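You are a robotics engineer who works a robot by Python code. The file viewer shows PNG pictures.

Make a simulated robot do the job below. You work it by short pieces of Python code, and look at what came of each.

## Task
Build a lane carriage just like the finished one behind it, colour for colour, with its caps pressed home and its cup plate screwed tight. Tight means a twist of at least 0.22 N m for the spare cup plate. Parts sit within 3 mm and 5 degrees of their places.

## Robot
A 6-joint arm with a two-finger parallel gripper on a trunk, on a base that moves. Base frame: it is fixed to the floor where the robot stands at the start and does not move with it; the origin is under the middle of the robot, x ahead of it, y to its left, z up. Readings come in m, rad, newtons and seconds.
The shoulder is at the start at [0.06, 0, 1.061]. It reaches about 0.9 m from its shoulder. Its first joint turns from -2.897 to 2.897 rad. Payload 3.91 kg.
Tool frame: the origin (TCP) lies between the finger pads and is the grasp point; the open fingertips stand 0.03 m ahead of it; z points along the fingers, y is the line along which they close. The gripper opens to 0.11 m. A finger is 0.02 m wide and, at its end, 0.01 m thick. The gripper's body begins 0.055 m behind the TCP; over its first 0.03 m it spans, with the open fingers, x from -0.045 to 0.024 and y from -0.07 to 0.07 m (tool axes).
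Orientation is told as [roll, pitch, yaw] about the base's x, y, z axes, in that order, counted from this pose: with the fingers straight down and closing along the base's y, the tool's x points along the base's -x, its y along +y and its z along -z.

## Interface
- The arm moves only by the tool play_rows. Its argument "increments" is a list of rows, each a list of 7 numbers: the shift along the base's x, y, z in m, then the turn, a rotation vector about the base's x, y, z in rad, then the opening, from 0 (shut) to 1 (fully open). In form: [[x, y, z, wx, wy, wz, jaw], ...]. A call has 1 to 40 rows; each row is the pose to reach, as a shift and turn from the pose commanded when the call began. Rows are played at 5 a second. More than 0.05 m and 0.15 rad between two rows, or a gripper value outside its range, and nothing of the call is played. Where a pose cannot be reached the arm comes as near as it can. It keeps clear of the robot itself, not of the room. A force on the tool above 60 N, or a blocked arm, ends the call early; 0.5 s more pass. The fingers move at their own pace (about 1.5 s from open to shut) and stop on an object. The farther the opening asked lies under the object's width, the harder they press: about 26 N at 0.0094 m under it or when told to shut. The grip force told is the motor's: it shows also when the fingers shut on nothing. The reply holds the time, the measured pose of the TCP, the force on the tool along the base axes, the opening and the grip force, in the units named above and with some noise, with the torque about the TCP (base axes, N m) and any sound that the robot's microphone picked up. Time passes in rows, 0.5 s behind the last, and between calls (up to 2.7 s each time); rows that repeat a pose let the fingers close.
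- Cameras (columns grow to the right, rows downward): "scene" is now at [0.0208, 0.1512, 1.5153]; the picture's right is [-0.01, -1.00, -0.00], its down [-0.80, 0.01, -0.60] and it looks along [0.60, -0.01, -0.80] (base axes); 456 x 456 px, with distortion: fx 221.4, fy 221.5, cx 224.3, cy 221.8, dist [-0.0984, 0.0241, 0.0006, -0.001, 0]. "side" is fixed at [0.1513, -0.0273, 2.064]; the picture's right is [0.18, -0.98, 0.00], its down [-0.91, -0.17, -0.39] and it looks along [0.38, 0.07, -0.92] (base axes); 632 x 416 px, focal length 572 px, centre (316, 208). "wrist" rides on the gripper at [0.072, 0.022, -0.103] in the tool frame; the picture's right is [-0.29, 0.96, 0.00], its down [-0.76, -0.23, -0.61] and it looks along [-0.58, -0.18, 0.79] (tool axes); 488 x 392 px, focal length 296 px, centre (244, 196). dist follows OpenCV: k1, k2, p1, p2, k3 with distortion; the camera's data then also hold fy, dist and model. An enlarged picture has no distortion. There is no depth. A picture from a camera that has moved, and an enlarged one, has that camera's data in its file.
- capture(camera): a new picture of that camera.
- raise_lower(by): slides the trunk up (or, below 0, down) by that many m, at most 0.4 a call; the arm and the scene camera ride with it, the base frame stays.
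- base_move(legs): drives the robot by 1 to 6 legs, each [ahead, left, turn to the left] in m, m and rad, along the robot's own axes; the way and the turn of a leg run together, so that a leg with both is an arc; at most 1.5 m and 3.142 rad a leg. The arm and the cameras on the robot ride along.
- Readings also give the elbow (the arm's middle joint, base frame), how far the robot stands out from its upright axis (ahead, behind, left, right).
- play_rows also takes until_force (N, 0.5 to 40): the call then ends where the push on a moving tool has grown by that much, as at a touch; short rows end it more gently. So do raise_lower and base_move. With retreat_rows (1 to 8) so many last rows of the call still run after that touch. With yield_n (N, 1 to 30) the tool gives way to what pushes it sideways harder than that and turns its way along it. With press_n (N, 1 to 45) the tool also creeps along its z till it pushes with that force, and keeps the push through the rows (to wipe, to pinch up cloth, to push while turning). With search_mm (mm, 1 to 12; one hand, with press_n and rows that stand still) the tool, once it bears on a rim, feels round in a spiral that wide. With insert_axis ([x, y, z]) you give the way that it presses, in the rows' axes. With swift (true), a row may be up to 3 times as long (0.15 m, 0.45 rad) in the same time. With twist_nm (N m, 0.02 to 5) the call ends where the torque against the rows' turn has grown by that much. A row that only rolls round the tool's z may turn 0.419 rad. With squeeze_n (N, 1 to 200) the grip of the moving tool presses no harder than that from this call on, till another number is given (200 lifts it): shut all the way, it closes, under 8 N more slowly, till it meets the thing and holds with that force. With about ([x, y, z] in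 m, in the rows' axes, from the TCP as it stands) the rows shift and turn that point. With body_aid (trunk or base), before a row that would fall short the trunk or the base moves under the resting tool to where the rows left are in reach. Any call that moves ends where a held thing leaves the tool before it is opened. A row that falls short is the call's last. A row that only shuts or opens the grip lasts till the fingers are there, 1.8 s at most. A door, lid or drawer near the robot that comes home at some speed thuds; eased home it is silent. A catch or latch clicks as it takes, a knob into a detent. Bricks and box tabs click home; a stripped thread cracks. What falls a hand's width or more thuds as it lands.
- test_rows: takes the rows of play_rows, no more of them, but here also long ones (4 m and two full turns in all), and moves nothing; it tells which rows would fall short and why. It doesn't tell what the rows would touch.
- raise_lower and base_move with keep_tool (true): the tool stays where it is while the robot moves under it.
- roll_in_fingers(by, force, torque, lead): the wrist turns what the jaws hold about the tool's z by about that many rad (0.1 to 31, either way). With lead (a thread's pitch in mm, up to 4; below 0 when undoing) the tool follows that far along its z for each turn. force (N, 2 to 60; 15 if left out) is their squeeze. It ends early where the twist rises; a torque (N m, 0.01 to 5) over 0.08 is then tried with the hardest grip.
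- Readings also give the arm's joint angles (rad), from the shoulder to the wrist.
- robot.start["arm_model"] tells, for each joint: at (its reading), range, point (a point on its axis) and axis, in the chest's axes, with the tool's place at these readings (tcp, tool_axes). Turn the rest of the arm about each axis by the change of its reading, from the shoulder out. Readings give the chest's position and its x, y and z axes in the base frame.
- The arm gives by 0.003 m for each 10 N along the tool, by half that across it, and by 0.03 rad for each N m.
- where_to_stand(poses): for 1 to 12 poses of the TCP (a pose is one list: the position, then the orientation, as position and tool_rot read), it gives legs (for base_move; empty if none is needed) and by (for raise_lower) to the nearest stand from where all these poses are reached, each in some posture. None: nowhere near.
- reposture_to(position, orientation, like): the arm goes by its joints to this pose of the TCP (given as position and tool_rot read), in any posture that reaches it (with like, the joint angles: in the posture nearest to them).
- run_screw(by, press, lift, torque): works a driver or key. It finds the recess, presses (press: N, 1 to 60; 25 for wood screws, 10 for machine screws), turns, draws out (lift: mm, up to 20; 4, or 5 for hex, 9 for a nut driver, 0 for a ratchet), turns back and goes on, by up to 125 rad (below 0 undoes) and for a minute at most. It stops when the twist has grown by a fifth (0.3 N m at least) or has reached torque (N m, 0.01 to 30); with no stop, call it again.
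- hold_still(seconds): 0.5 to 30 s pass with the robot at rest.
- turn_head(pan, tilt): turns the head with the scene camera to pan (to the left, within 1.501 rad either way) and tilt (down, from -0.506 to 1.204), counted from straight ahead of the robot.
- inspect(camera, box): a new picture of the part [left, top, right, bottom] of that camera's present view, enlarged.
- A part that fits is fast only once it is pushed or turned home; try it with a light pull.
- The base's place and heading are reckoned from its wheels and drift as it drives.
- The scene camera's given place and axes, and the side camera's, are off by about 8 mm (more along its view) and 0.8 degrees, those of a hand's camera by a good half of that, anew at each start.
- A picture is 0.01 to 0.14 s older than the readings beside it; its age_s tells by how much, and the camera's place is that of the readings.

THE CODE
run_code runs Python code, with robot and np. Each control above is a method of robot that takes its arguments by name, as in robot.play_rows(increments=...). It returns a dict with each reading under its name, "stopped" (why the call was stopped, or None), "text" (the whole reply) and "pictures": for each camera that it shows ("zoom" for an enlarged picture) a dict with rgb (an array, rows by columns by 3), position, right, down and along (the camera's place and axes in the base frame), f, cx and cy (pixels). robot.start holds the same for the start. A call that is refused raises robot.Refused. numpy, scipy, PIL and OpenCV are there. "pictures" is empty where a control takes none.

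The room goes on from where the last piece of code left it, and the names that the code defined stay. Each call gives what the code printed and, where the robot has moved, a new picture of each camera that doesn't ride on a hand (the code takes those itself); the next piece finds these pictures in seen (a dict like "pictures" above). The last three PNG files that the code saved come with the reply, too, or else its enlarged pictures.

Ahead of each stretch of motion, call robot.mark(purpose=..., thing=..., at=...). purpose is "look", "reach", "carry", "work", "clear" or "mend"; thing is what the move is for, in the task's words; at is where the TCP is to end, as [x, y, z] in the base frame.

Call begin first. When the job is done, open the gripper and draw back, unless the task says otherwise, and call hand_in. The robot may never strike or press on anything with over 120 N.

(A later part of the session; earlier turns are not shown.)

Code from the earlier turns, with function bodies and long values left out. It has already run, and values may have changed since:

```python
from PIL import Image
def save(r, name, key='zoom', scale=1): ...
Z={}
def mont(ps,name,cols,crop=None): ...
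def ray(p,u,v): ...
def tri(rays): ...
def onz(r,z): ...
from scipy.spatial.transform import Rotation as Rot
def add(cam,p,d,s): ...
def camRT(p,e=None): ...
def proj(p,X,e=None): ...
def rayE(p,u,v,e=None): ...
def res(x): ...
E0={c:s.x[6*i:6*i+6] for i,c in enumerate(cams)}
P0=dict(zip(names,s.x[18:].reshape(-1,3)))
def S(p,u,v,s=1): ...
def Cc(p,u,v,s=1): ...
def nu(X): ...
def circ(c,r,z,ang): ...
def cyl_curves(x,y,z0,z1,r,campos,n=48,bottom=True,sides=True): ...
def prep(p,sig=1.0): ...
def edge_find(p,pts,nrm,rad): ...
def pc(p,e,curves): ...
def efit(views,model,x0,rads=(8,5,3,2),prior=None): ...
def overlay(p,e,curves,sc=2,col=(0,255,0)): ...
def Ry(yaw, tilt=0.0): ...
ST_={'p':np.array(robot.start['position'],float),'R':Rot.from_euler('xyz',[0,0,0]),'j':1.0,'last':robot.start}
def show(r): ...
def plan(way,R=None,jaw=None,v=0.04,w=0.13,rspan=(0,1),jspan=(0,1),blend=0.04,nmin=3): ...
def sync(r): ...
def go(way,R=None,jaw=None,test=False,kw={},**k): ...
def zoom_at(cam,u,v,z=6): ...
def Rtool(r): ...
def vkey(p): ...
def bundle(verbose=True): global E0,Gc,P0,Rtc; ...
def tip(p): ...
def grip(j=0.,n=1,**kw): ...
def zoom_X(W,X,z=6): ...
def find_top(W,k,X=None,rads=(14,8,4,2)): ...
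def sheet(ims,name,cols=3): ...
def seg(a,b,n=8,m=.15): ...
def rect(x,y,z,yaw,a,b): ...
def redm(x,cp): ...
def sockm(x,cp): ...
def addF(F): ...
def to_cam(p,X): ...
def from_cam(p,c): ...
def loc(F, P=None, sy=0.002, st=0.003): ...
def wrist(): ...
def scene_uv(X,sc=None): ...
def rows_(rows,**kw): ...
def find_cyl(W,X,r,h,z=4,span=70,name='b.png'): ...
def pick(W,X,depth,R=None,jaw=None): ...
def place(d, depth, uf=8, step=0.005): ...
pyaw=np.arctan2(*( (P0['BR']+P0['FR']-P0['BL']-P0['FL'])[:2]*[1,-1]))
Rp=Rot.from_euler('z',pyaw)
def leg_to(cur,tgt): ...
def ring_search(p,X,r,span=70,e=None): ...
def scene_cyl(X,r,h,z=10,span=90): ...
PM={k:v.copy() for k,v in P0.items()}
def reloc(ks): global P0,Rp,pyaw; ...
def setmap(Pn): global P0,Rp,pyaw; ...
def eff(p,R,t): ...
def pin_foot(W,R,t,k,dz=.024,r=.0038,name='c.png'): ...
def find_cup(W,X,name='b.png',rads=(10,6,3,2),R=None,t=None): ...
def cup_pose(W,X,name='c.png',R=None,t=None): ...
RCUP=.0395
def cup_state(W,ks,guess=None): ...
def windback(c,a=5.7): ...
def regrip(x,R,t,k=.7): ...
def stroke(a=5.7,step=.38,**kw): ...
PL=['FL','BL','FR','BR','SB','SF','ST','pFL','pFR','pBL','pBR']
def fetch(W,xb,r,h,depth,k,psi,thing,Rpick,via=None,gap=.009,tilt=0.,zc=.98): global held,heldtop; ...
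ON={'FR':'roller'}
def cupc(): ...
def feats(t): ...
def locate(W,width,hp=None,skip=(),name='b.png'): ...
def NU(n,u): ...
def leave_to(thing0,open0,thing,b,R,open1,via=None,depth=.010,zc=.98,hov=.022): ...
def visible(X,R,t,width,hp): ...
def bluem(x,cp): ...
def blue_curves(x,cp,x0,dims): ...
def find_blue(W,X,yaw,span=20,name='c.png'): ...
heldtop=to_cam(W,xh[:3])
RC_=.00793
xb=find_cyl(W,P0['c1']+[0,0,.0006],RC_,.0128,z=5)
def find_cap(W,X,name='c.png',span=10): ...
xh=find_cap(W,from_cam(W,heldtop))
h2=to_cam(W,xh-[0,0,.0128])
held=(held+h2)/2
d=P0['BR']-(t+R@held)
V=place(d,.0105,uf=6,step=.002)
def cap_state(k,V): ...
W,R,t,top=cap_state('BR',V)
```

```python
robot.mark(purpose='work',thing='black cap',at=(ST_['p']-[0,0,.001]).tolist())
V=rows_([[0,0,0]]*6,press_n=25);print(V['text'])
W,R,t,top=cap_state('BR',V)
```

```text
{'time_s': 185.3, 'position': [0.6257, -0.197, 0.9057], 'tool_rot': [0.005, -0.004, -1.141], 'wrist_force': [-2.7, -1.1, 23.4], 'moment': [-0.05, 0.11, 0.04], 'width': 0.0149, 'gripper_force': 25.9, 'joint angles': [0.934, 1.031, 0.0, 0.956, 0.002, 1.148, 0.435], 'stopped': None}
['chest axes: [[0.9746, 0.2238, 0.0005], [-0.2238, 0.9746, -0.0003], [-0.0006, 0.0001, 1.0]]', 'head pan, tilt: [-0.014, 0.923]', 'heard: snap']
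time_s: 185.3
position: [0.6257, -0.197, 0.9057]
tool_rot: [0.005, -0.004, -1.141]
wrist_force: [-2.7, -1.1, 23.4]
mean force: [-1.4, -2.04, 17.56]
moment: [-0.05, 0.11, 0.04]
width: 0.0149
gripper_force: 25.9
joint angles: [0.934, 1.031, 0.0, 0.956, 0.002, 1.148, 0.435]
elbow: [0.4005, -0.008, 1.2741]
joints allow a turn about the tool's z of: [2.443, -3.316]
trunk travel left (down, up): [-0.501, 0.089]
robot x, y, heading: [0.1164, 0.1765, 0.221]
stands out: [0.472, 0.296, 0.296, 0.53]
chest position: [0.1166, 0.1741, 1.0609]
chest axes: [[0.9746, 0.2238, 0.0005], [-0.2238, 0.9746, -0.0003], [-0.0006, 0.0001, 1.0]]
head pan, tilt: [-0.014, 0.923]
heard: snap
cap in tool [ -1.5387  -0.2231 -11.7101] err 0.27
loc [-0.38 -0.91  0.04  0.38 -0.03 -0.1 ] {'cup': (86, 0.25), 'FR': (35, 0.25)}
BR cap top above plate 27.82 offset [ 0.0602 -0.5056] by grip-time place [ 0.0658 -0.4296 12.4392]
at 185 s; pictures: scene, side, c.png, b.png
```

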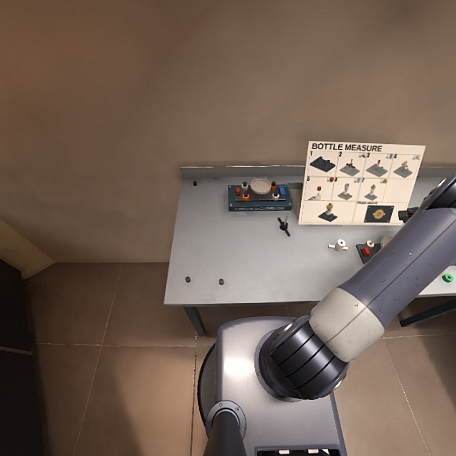

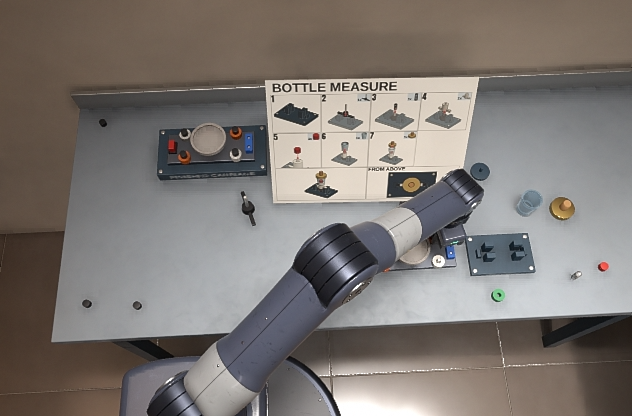

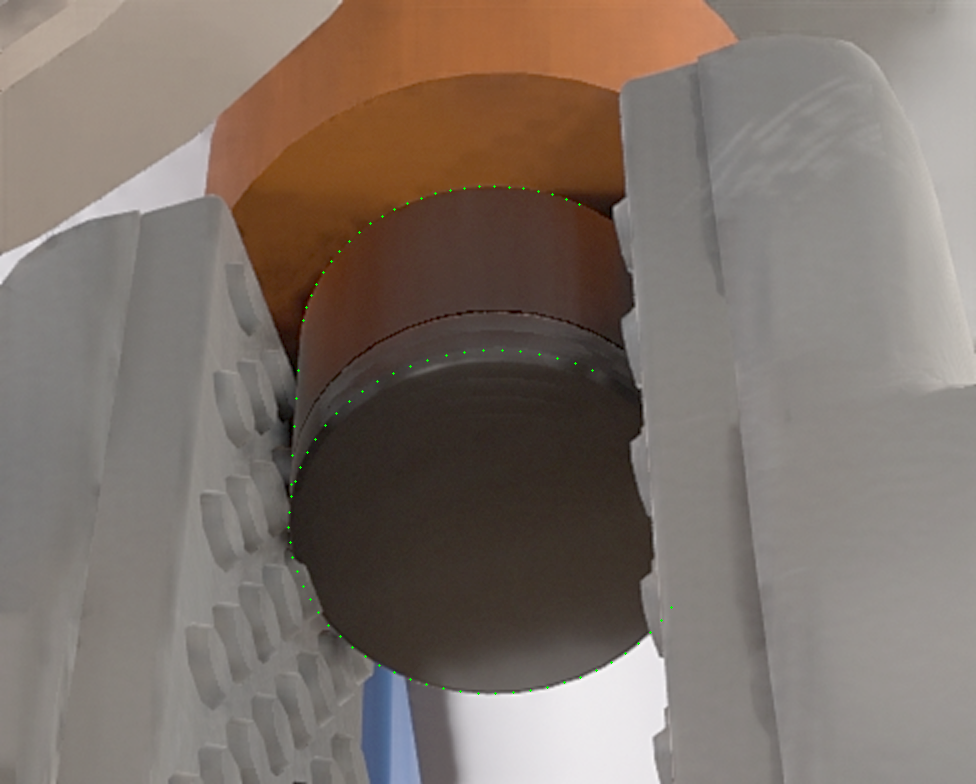

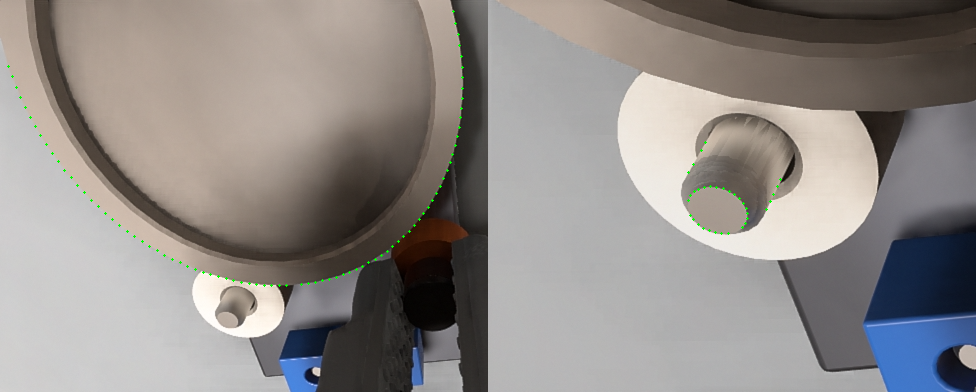

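```python
V=rows_([[0,0,.004],[0,0,.007],[0,0,.0085],[0,0,.0085],[0,0,.0085]]);print(V.get('mean force'));sync(V)
heldtop=(top-t)@R
W,R,t,top=cap_state('BR',V)
```

```text
{'time_s': 186.4, 'position': [0.6258, -0.197, 0.9057], 'tool_rot': [0.002, -0.003, -1.141], 'wrist_force': [-1.4, -2.6, 7.8], 'moment': [-0.09, 0.05, -0.01], 'width': 0.0149, 'gripper_force': 25.6, 'joint angles': [0.934, 1.028, 0.0, 0.96, 0.002, 1.152, 0.433], 'stopped': None}
['chest axes: [[0.9746, 0.2238, -0.0002], [-0.2238, 0.9746, 0.0006], [0.0003, -0.0006, 1.0]]', 'head pan, tilt: [-0.014, 0.923]']
[-0.85, -2.89, 7.2]
cap in tool [ -1.4995  -0.2031 -11.7525] err 0.26
loc [ 0.45 -0.47  0.9   0.35 -0.    0.81] {'cup': (87, 0.26), 'FR': (39, 0.33)}
BR cap top above plate 27.9 offset [ 0.0343 -0.4871] by grip-time place [ 0.0648 -0.4158 12.399 ]
at 186 s; pictures: scene, side, c.png, b.png
```

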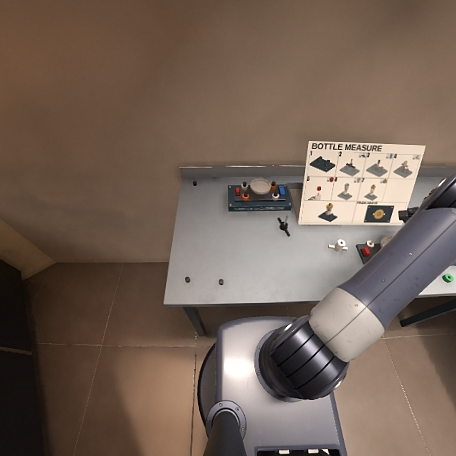

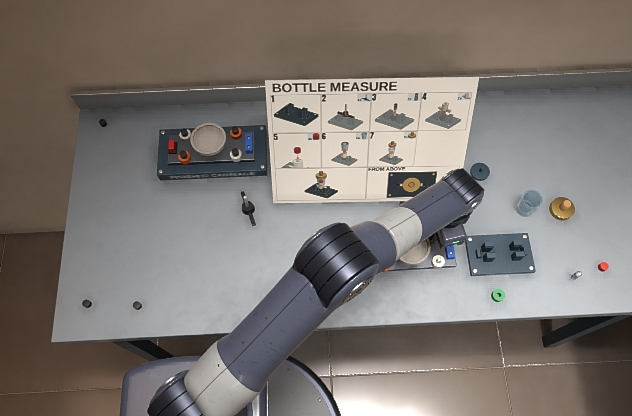

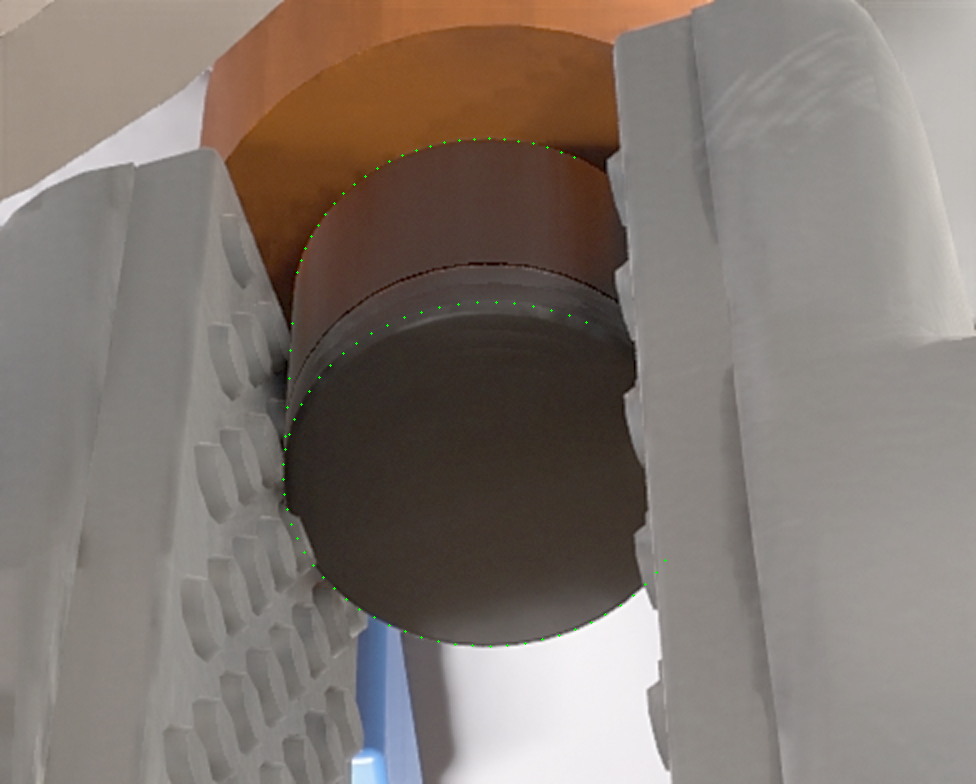

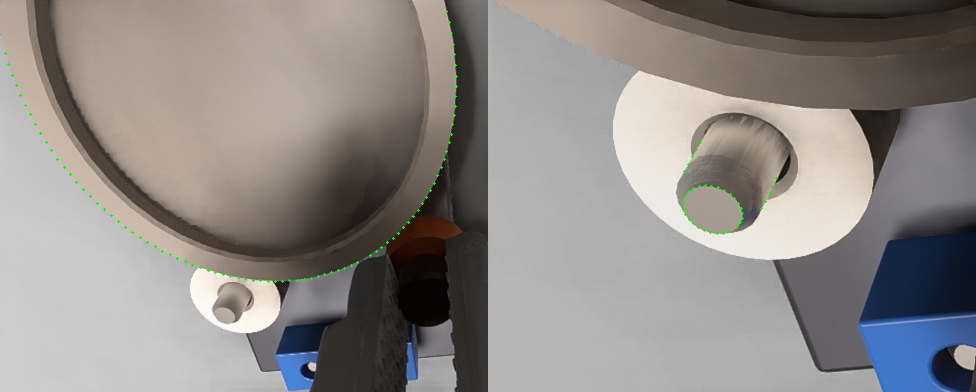

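```python
V=rows_([[0,0,.003],[0,0,.005],[0,0,.005],[0,0,.005]]);print(V.get('mean force'));sync(V)
W,R,t,top=cap_state('BR',V)
```

```text
{'time_s': 187.3, 'position': [0.626, -0.1968, 0.9058], 'tool_rot': [0.002, 0.002, -1.143], 'wrist_force': [0.5, -3.3, -4.3], 'moment': [-0.16, 0.0, 0.01], 'width': 0.0149, 'gripper_force': 25.7, 'joint angles': [0.934, 1.026, 0.0, 0.96, 0.002, 1.154, 0.433], 'stopped': None}
['chest axes: [[0.9746, 0.2239, -0.0008], [-0.2239, 0.9746, 0.0012], [0.001, -0.001, 1.0]]', 'head pan, tilt: [-0.014, 0.923]']
[-0.57, -3.49, -3.23]
cap in tool [ -1.4587  -0.1979 -11.7845] err 0.27
loc [-0.1  -0.34  0.78  0.38 -0.    0.08] {'cup': (86, 0.26), 'FR': (39, 0.25)}
BR cap top above plate 27.91 offset [ 0.0252 -0.5097] by grip-time place [ 0.0832 -0.4449 12.4195]
at 187 s; pictures: scene, side, c.png, b.png
```

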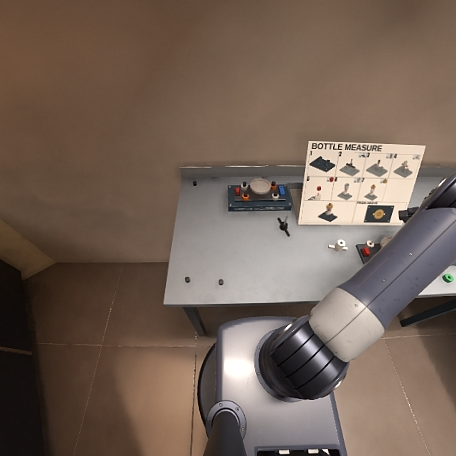

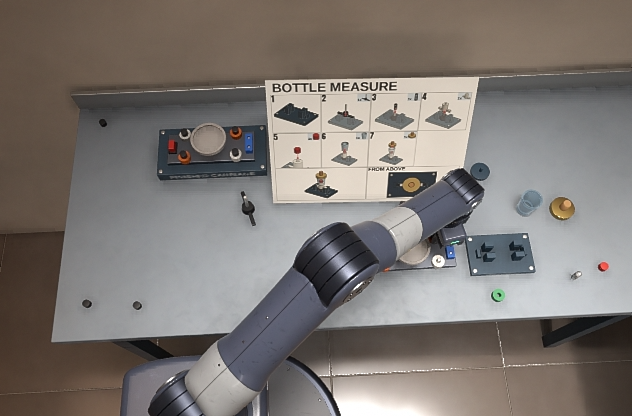

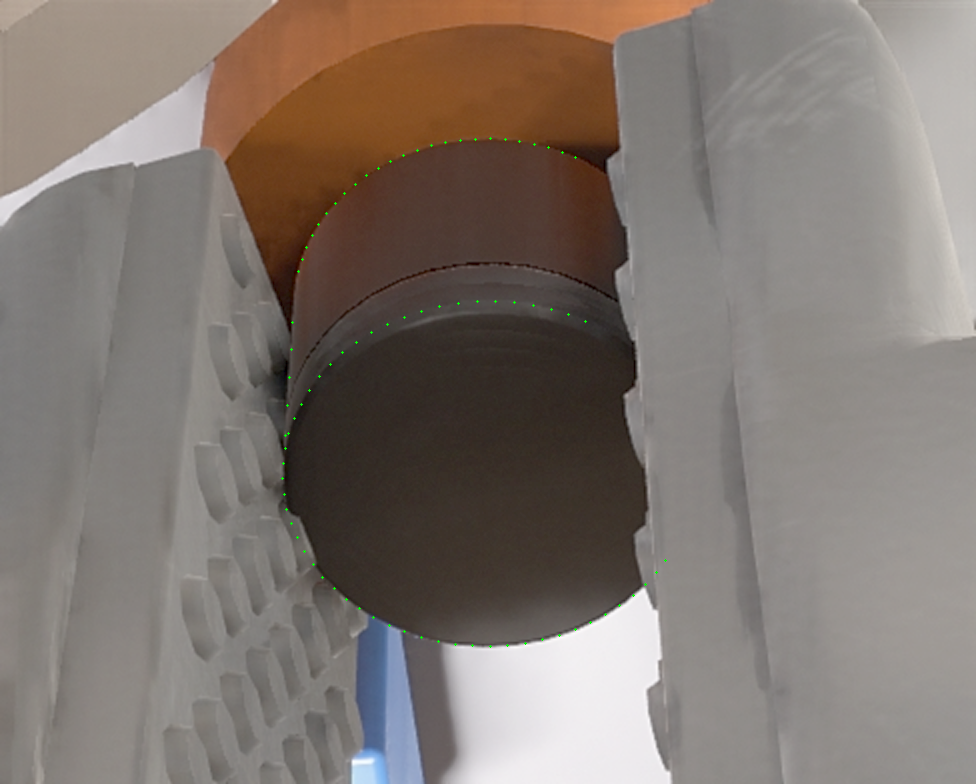

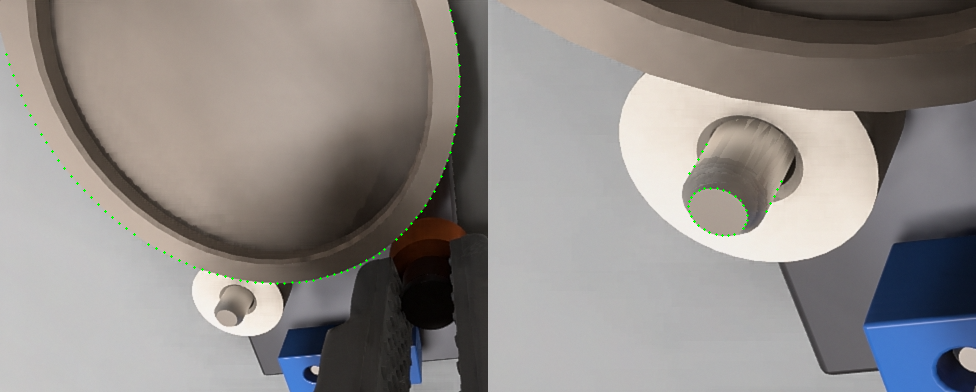

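```python
RC_=.00798;ON['BR']='cap'
def release(thing,w):
    p=ST_['p'];robot.mark(purpose='clear',thing=thing,at=[p[0],p[1],.98]);r=grip(w/.11);sync(r);return r
release('black cap',.025)
V,W=leave_to('black cap',None,'black cap',P0['c2']+[0,0,.0006],Ry(pyaw-np.radians(15)),.032)
xb=find_cyl(W,P0['c2']+[0,0,.0006],RC_,.0128,z=5)
```

```text
{'time_s': 188.8, 'position': [0.6253, -0.1965, 0.9061], 'tool_rot': [0.002, 0.002, -1.143], 'wrist_force': [-0.7, 0.3, 0.1], 'moment': [0.03, -0.02, 0.01], 'width': 0.0251, 'gripper_force': 0.1, 'joint angles': [0.934, 1.026, 0.0, 0.962, 0.002, 1.154, 0.433], 'stopped': None}
{'time_s': 193.6, 'position': [0.3633, 0.3986, 0.9151], 'tool_rot': [0.001, 0.003, -0.01], 'wrist_force': [0.1, -0.5, 0.3], 'moment': [0.0, -0.03, 0.0], 'width': 0.0312, 'gripper_force': 0.0, 'joint angles': [-0.614, 0.386, 0.0, 2.129, 0.005, 0.628, 0.848], 'stopped': None}
a.png (976, 784) {'position': array([0.2926, 0.4209, 1.018 ]), 'right': array([ 0.3015,  0.9534, -0.0005]), 'down': array([ 0.7596, -0.24  ,  0.6045]), 'along': array([ 0.5762, -0.1826, -0.7966]), 'f': 296.3, 'cx': 244.0, 'cy': 196.0, 'age_s': 0.103}
cyl [0.3631 0.3991 0.8664] d [ 1.1099  0.7568 -0.3456] err 0.13 rel tip [  0.0209   1.3498 -24.3978]
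at 194 s; pictures: scene, side, a.png, b.png
```

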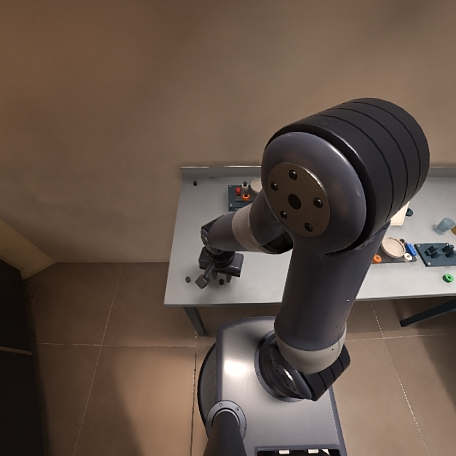

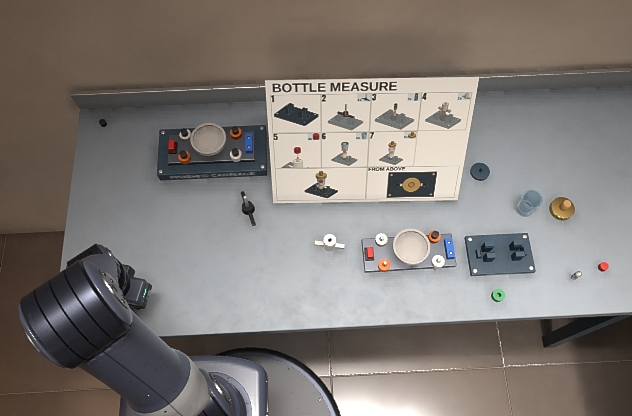

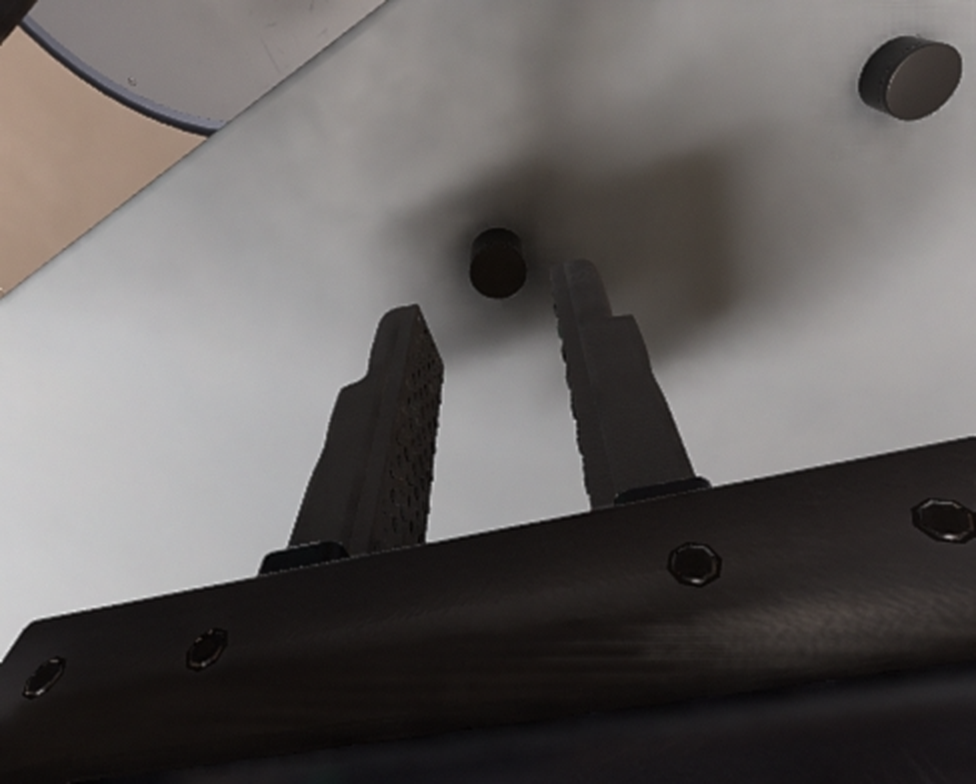

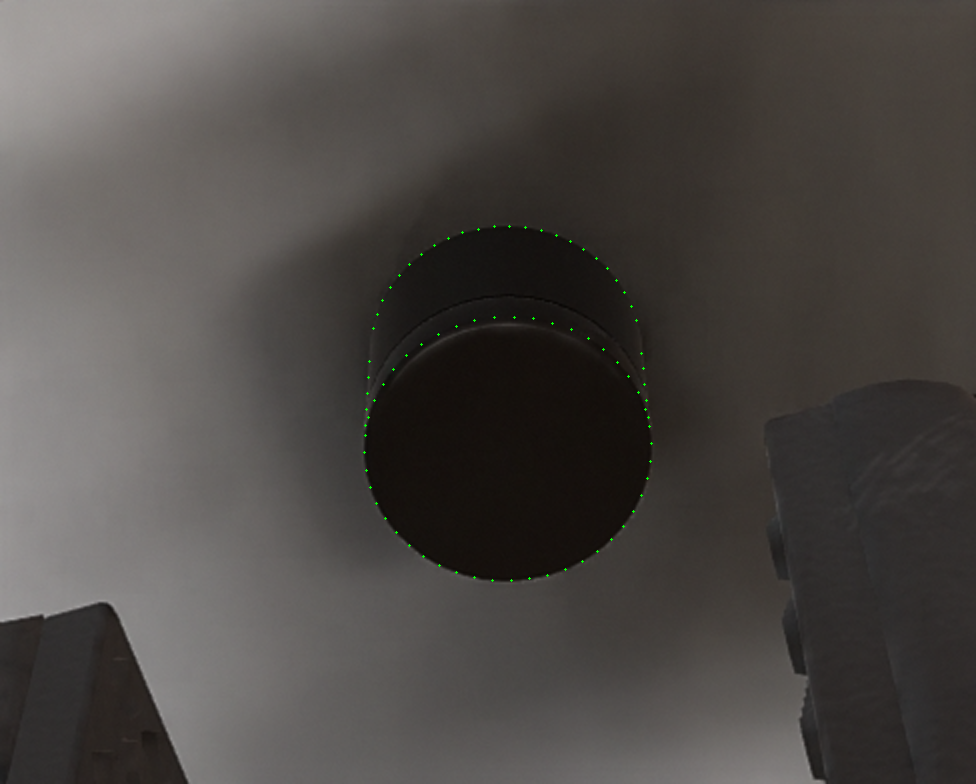

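```python
V,W=fetch(W,xb,RC_,.0128,.0075,'FR',-99,'black cap',None,gap=.006,via=NU(.50,.12))
def cap_hover(k,V,W):
    global held,heldtop
    print(Rtc.T@(heldtop-Gc)*1e3)
    xh=find_cap(W,from_cam(W,heldtop));h2=to_cam(W,xh-[0,0,.0128])
    R,t=locate(W,V['width'],(held,.008,.013))
    for h in (held,h2):print(Rp.inv().apply(P0[k]-(t+R@h))*1e3)
    held=h2;heldtop=to_cam(W,xh)
    return P0[k]-(t+R@held)
d=cap_hover('FR',V,W)
```

```text
{'time_s': 195.4, 'position': [0.364, 0.4011, 0.8822], 'tool_rot': [0.005, 0.001, -0.012], 'wrist_force': [-0.5, 0.5, 1.4], 'moment': [0.03, 0.01, -0.03], 'width': 0.0148, 'gripper_force': 26.1, 'joint angles': [-0.62, 0.496, 0.0, 2.143, 0.007, 0.499, 0.852], 'stopped': None}
cyl [0.3645 0.3995 0.8648] d [ 0.3879 -0.4043  1.1431] err 0.19 rel tip [ 0.3879 -0.4043  8.6431]
{'time_s': 200.2, 'position': [0.5712, -0.2115, 0.9254], 'tool_rot': [0.005, 0.001, -1.479], 'wrist_force': [1.4, 0.9, 0.5], 'moment': [-0.02, -0.02, -0.03], 'width': 0.0147, 'gripper_force': 25.3, 'joint angles': [1.019, 0.922, 0.0, 1.1, 0.005, 1.115, 0.681], 'stopped': None}
a.png (976, 784) {'position': array([ 0.5865, -0.1402,  1.0288]), 'right': array([ 0.9799, -0.1993,  0.0035]), 'down': array([-0.1607, -0.7795,  0.6053]), 'along': array([-0.118 , -0.5937, -0.7959]), 'f': 296.3, 'cx': 244.0, 'cy': 196.0, 'age_s': 0.102}
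[-0.3986 -0.3754 -8.6439]
cap in tool [-0.1902 -0.259  -9.1525] err 0.24
loc [-0.22 -2.09 -0.19 -0.05 -0.03 -1.04] {'cup': (70, 0.25), 'BR': (48, 0.48)}
[ 0.7127  0.705  -7.6892]
[ 0.5903  0.5344 -8.1985]
at 200 s; pictures: scene, side, a.png, c.png, b.png
```

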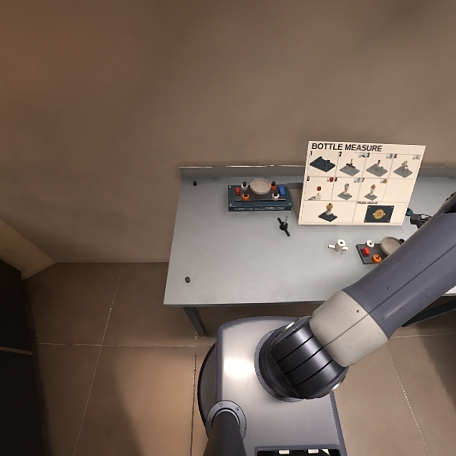

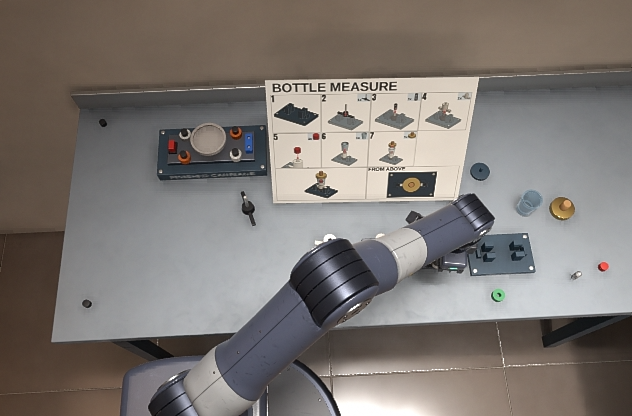

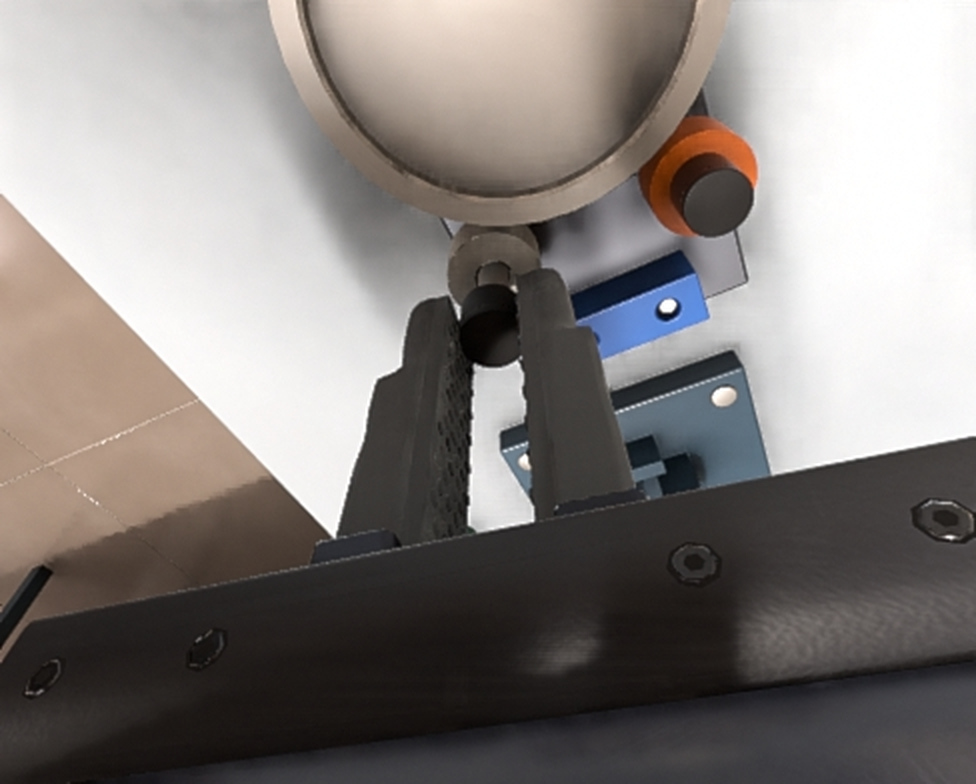

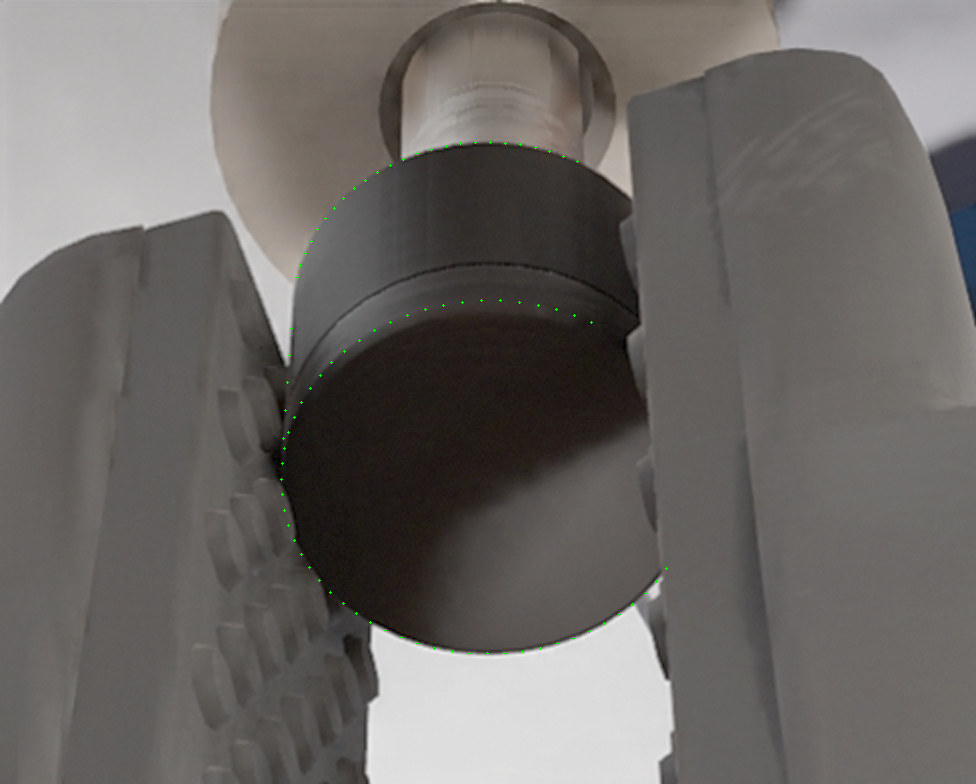

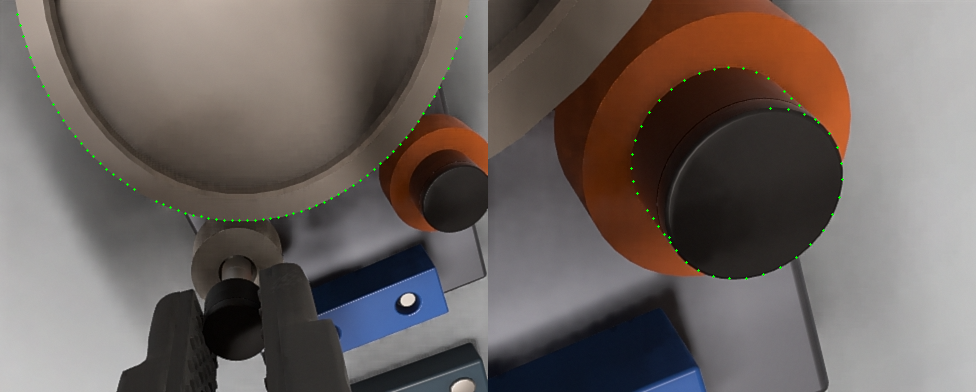

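```python
def cap_on(k,d,pk={}):
    global heldtop
    V=place(d,.0105,uf=6,step=.0025)
    W,R,t,top=cap_state(k,V)
    assert top[2]-P0['pFL'][2]<.032
    robot.mark(purpose='work',thing='black cap',at=(np.array(V['position'])-[0,0,.003]).tolist())
    V=rows_([[0,0,0]]*6,press_n=25,**pk)
    W,R,t,top=cap_state(k,V);heldtop=(top-t)@R
    return V
def pull(k,V,c=.00048):
    z=(V['wrist_force'][2]+3)*c
    V=rows_([[0,0,z*.4],[0,0,z*.75],[0,0,z],[0,0,z],[0,0,z]]);print('mean',V.get('mean force'));sync(V)
    cap_state(k,V);return V
V=cap_on('FR',d)
if 'snap' in V['text']:V=pull('FR',V)
```

```text
{'time_s': 202.5, 'position': [0.5707, -0.2115, 0.9097], 'tool_rot': [0.002, -0.001, -1.477], 'wrist_force': [-1.8, -2.4, -0.2], 'moment': [-0.04, 0.06, 0.01], 'width': 0.0147, 'gripper_force': 26.3, 'joint angles': [1.018, 0.948, 0.0, 1.108, 0.003, 1.084, 0.686], 'stopped': "stopped in row 8: the force on the tool changed by as much as was asked; the commanded pose now lies on the row's line, as far along as the tool got"}
['head pan, tilt: [-0.014, 0.923]', "stopped in row 8: the force on the tool changed by as much as was asked; the commanded pose now lies on the row's line, as far along as the tool got"]
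cap in tool [-0.1627 -0.2668 -9.1435] err 0.27
loc [ 1.89 -1.45 -0.4   0.07  0.04  0.62] {'cup': (64, 0.25), 'BR': (49, 0.46)}
FR cap top above plate 28.58 offset [-0.54   -0.3441] by grip-time place [-0.534  -0.2908  8.0658]
{'time_s': 203.9, 'position': [0.5709, -0.2125, 0.9066], 'tool_rot': [0.003, -0.001, -1.479], 'wrist_force': [-5.0, 0.3, 23.7], 'moment': [0.07, 0.23, 0.0], 'width': 0.0147, 'gripper_force': 25.6, 'joint angles': [1.016, 0.958, 0.0, 1.103, 0.0, 1.077, 0.688], 'stopped': None}
['chest axes: [[0.9746, 0.2239, 0.0008], [-0.2239, 0.9746, -0.0004], [-0.0008, 0.0003, 1.0]]', 'head pan, tilt: [-0.014, 0.923]', 'heard: snap']
cap in tool [ -0.0861  -0.2712 -11.4541] err 0.25
loc [ 0.09 -1.22  0.37 -0.01  0.01 -1.74] {'cup': (60, 0.25), 'BR': (48, 0.48)}
FR cap top above plate 27.47 offset [-0.0676 -0.0034] by grip-time place [-0.0367  0.1863 11.4861]
{'time_s': 205.0, 'position': [0.5722, -0.2121, 0.9059], 'tool_rot': [-0.001, -0.002, -1.477], 'wrist_force': [-4.6, -1.8, -1.4], 'moment': [-0.08, 0.16, -0.01], 'width': 0.0147, 'gripper_force': 26.1, 'joint angles': [1.014, 0.955, 0.0, 1.105, -0.002, 1.08, 0.689], 'stopped': None}
['chest axes: [[0.9746, 0.2239, -0.0002], [-0.2239, 0.9746, 0.0009], [0.0004, -0.0009, 1.0]]', 'head pan, tilt: [-0.014, 0.923]']
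mean [-2.92, -2.35, -0.91]
cap in tool [ -0.1341  -0.2935 -11.3058] err 0.25
loc [-0.83 -2.36 -0.32  0.    0.   -5.24] {'cup': (64, 0.27), 'BR': (46, 0.27)}
FR cap top above plate 27.27 offset [-0.0556  0.1705] by grip-time place [-0.0142  0.2823 11.537 ]
at 205 s; pictures: scene, side, c.png, b.png
```

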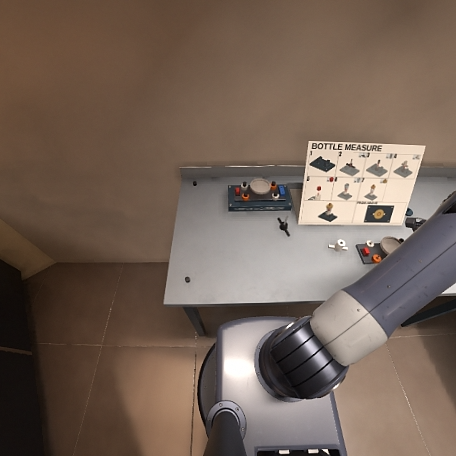

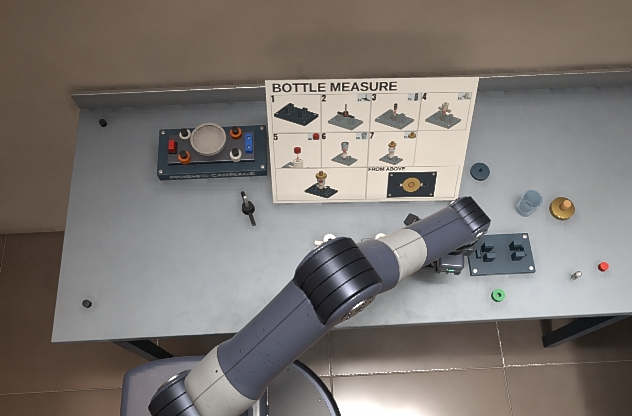

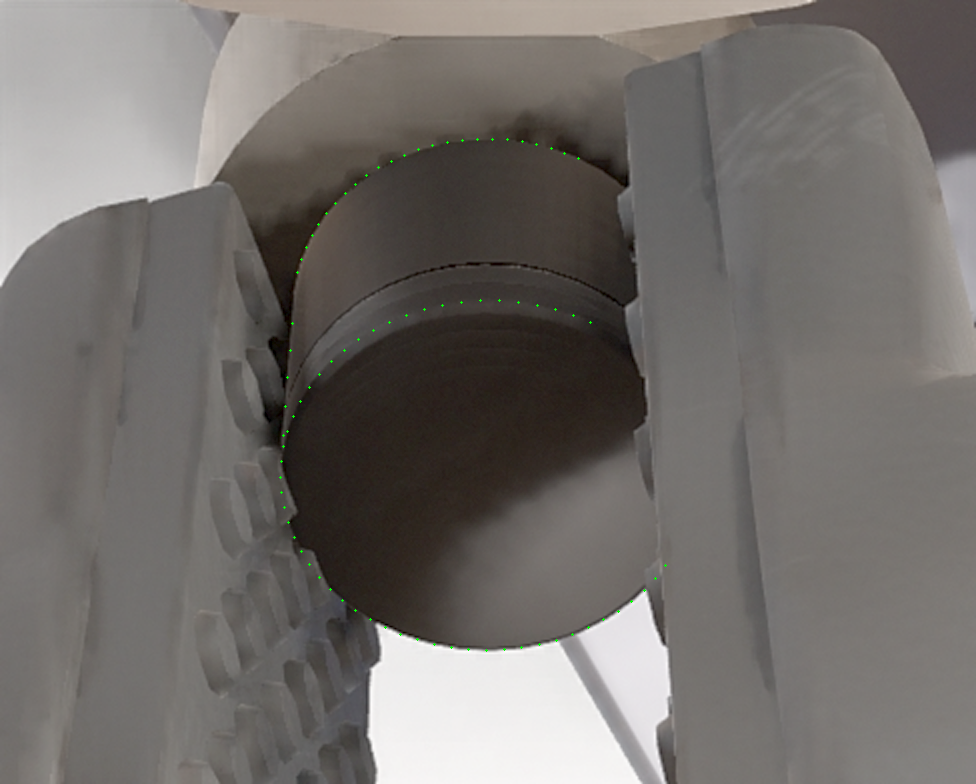

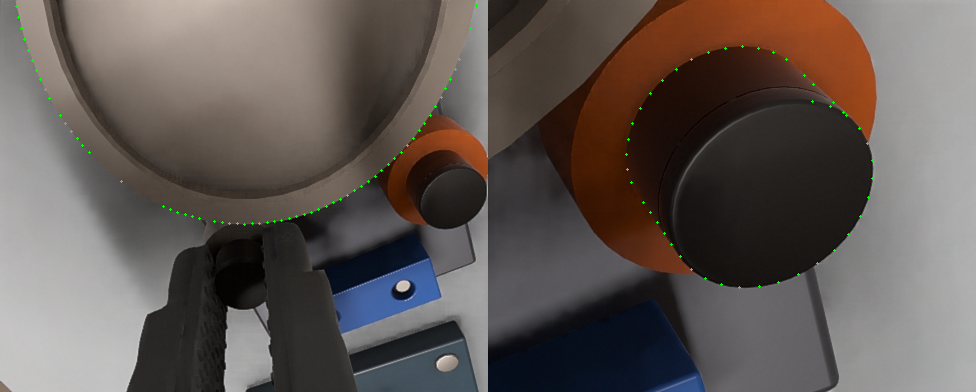

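```python
ON['FR']='cap'
release('black cap',.026)
V,W=leave_to('black cap',None,'black cap',P0['c3']+[0,0,.0003],Ry(pyaw-np.radians(5)),.032,via=NU(.51,.12))
xb=find_cyl(W,P0['c3']+[0,0,.0003],RC_,.0128,z=5)
```

```text
{'time_s': 205.8, 'position': [0.5736, -0.2102, 0.9066], 'tool_rot': [0.008, 0.002, -1.476], 'wrist_force': [-0.3, 0.2, -0.1], 'moment': [0.0, 0.0, 0.0], 'width': 0.0258, 'gripper_force': 0.0, 'joint angles': [1.016, 0.953, 0.0, 1.105, 0.007, 1.079, 0.684], 'stopped': None}
{'time_s': 210.9, 'position': [0.3452, 0.5038, 0.9138], 'tool_rot': [0.003, 0.004, 0.167], 'wrist_force': [-0.8, -0.5, -0.5], 'moment': [0.03, -0.01, 0.01], 'width': 0.0319, 'gripper_force': 0.1, 'joint angles': [-0.848, 0.525, 0.0, 1.892, 0.009, 0.721, 0.901], 'stopped': None}
a.png (976, 784) {'position': array([0.2717, 0.5119, 1.017 ]), 'right': array([0.1281, 0.9918, 0.0024]), 'down': array([ 0.7899, -0.1035,  0.6044]), 'along': array([ 0.5997, -0.0755, -0.7967]), 'f': 296.3, 'cx': 244.0, 'cy': 196.0, 'age_s': 0.083}
cyl [0.3476 0.5046 0.8663] d [ 1.935   0.9576 -0.0286] err 0.16 rel tip [  2.446    2.6564 -23.4221]
at 211 s; pictures: scene, side, a.png, b.png
```

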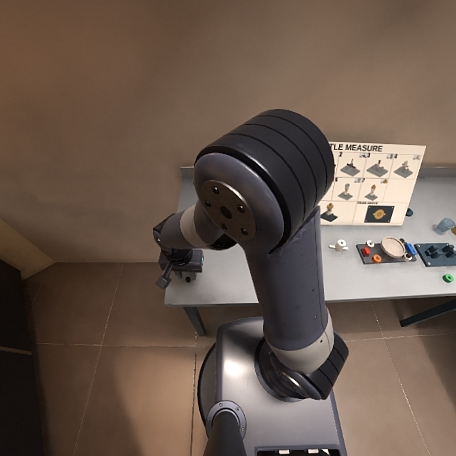

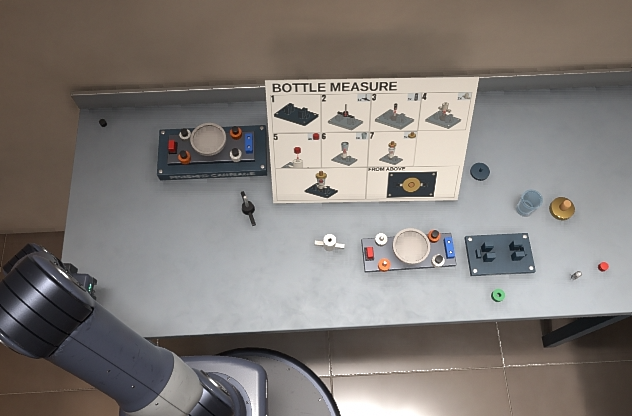

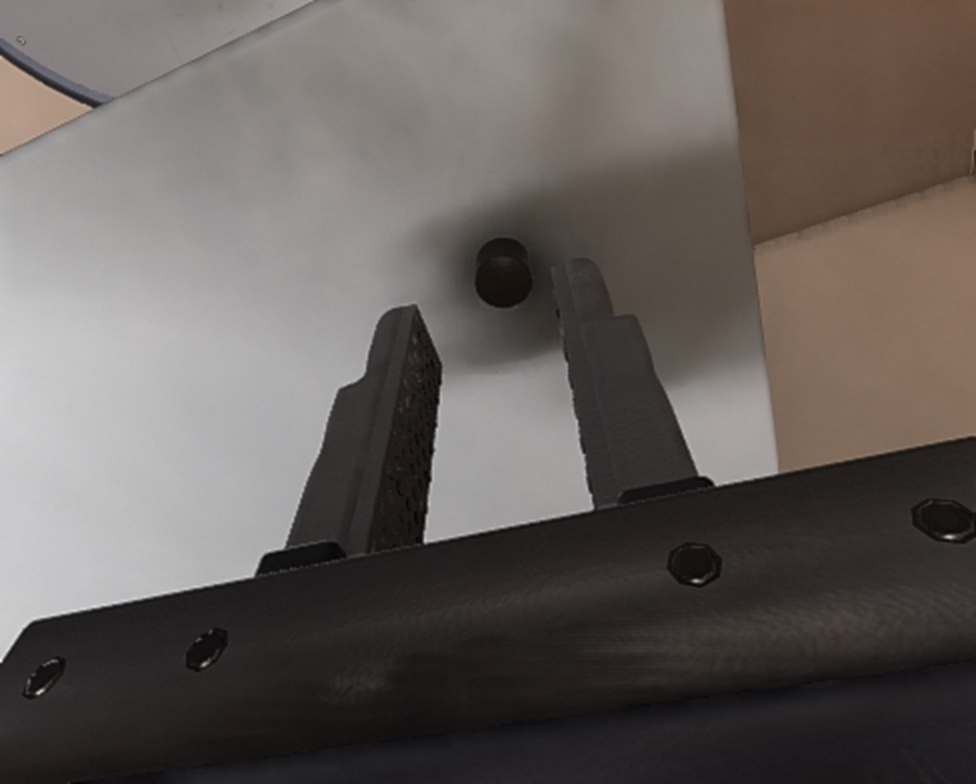

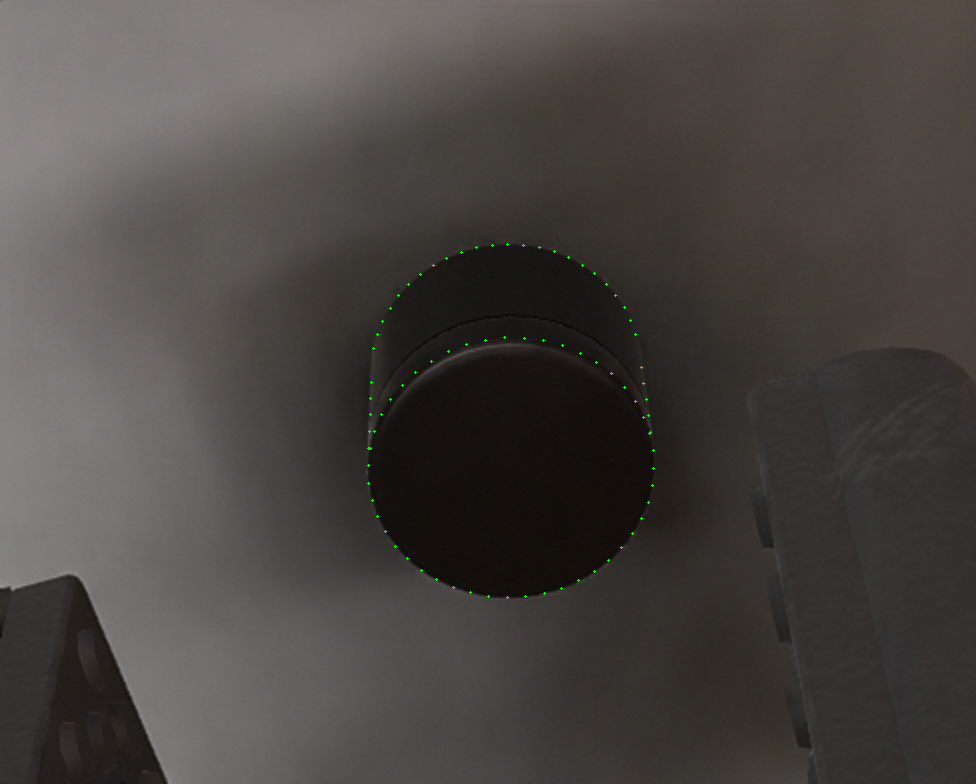

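```python
def remap():
    ps=robot.inspect(camera='side',box=[357,217,463,287])['pictures']['zoom']
    for q in ('position','right','down','along'):ps[q]=Z['base'][q]
    c0=PM['ST'].copy();z0=PM['pFL'][2];cc=np.mean([PM[k] for k in ('FL','FR','BL','BR')],0);cp=camRT(ps,E0['side'])[1]
    cv=[circ(cc,RCUP,z0+.0409,np.linspace(0,6.283,80))]
    for k in ('FL','FR','BL','BR'):
        cv+=cyl_curves(*PM[k][:2],z0+.0143,z0+.0271,.00795,cp,n=32) if ON[k]=='cap' else [circ(PM[k],.0028,PM[k][2],np.linspace(0,6.283,30))]
    m=lambda x,cp:[Rot.from_euler('z',x[2]).apply(c-c0)+c0+[x[0],x[1],0] for c in cv]
    x,er=efit([(ps,E0['side'])],m,np.zeros(3),rads=(6,4,3,2));print('carriage moved',x*1e3,er)
    c1=P0['ST'].copy();Pn=dict(P0)
    for k in PL:
        PM[k]=Rot.from_euler('z',x[2]).apply(PM[k]-c0)+c0+[x[0],x[1],0];Pn[k]=Rot.from_euler('z',x[2]).apply(P0[k]-c1)+c1+[x[0],x[1],0]
    setmap(Pn);return overlay(ps,E0['side'],m(x,0),2)
im=remap()
V,W=fetch(W,xb,RC_,.0128,.0075,'BL',-99,'black cap',None,gap=.006,via=NU(.53,.12))
d=cap_hover('BL',V,W)
```

```text
carriage moved [0.8795 0.5668 8.58  ] 0.24488694886934131
{'time_s': 212.8, 'position': [0.3475, 0.5052, 0.8827], 'tool_rot': [0.001, 0.006, 0.167], 'wrist_force': [-0.1, 0.6, 0.0], 'moment': [0.01, -0.01, -0.01], 'width': 0.015, 'gripper_force': 26.6, 'joint angles': [-0.845, 0.613, 0.0, 1.894, 0.009, 0.635, 0.897], 'stopped': None}
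cyl [0.3472 0.5037 0.8664] d [ 0.0114 -0.3695  0.2402] err 0.11 rel tip [ 0.0114 -0.3695  7.7402]
{'time_s': 218.0, 'position': [0.5976, -0.0856, 0.9239], 'tool_rot': [0.004, 0.004, -1.459], 'wrist_force': [-0.4, -0.6, 0.1], 'moment': [-0.01, 0.01, 0.0], 'width': 0.0149, 'gripper_force': 26.4, 'joint angles': [0.805, 0.789, 0.0, 1.361, 0.003, 0.991, 0.88], 'stopped': None}
a.png (976, 784) {'position': array([ 0.6107, -0.0137,  1.0275]), 'right': array([ 0.9832, -0.183 , -0.0007]), 'down': array([-0.1451, -0.7824,  0.6056]), 'along': array([-0.1114, -0.5953, -0.7958]), 'f': 296.3, 'cx': 244.0, 'cy': 196.0, 'age_s': 0.093}
[ 0.0723 -0.3457 -7.741 ]
cap in tool [-0.3438 -0.5422 -6.9352] err 0.26
loc [ 0.77 -0.8  -0.41  0.02 -0.04  0.27] {'FL': (37, 0.25)}
[ 1.2111 -0.014  -5.2464]
[ 1.4347  0.3565 -4.4398]
at 218 s; pictures: scene, side, a.png, c.png, b.png
```

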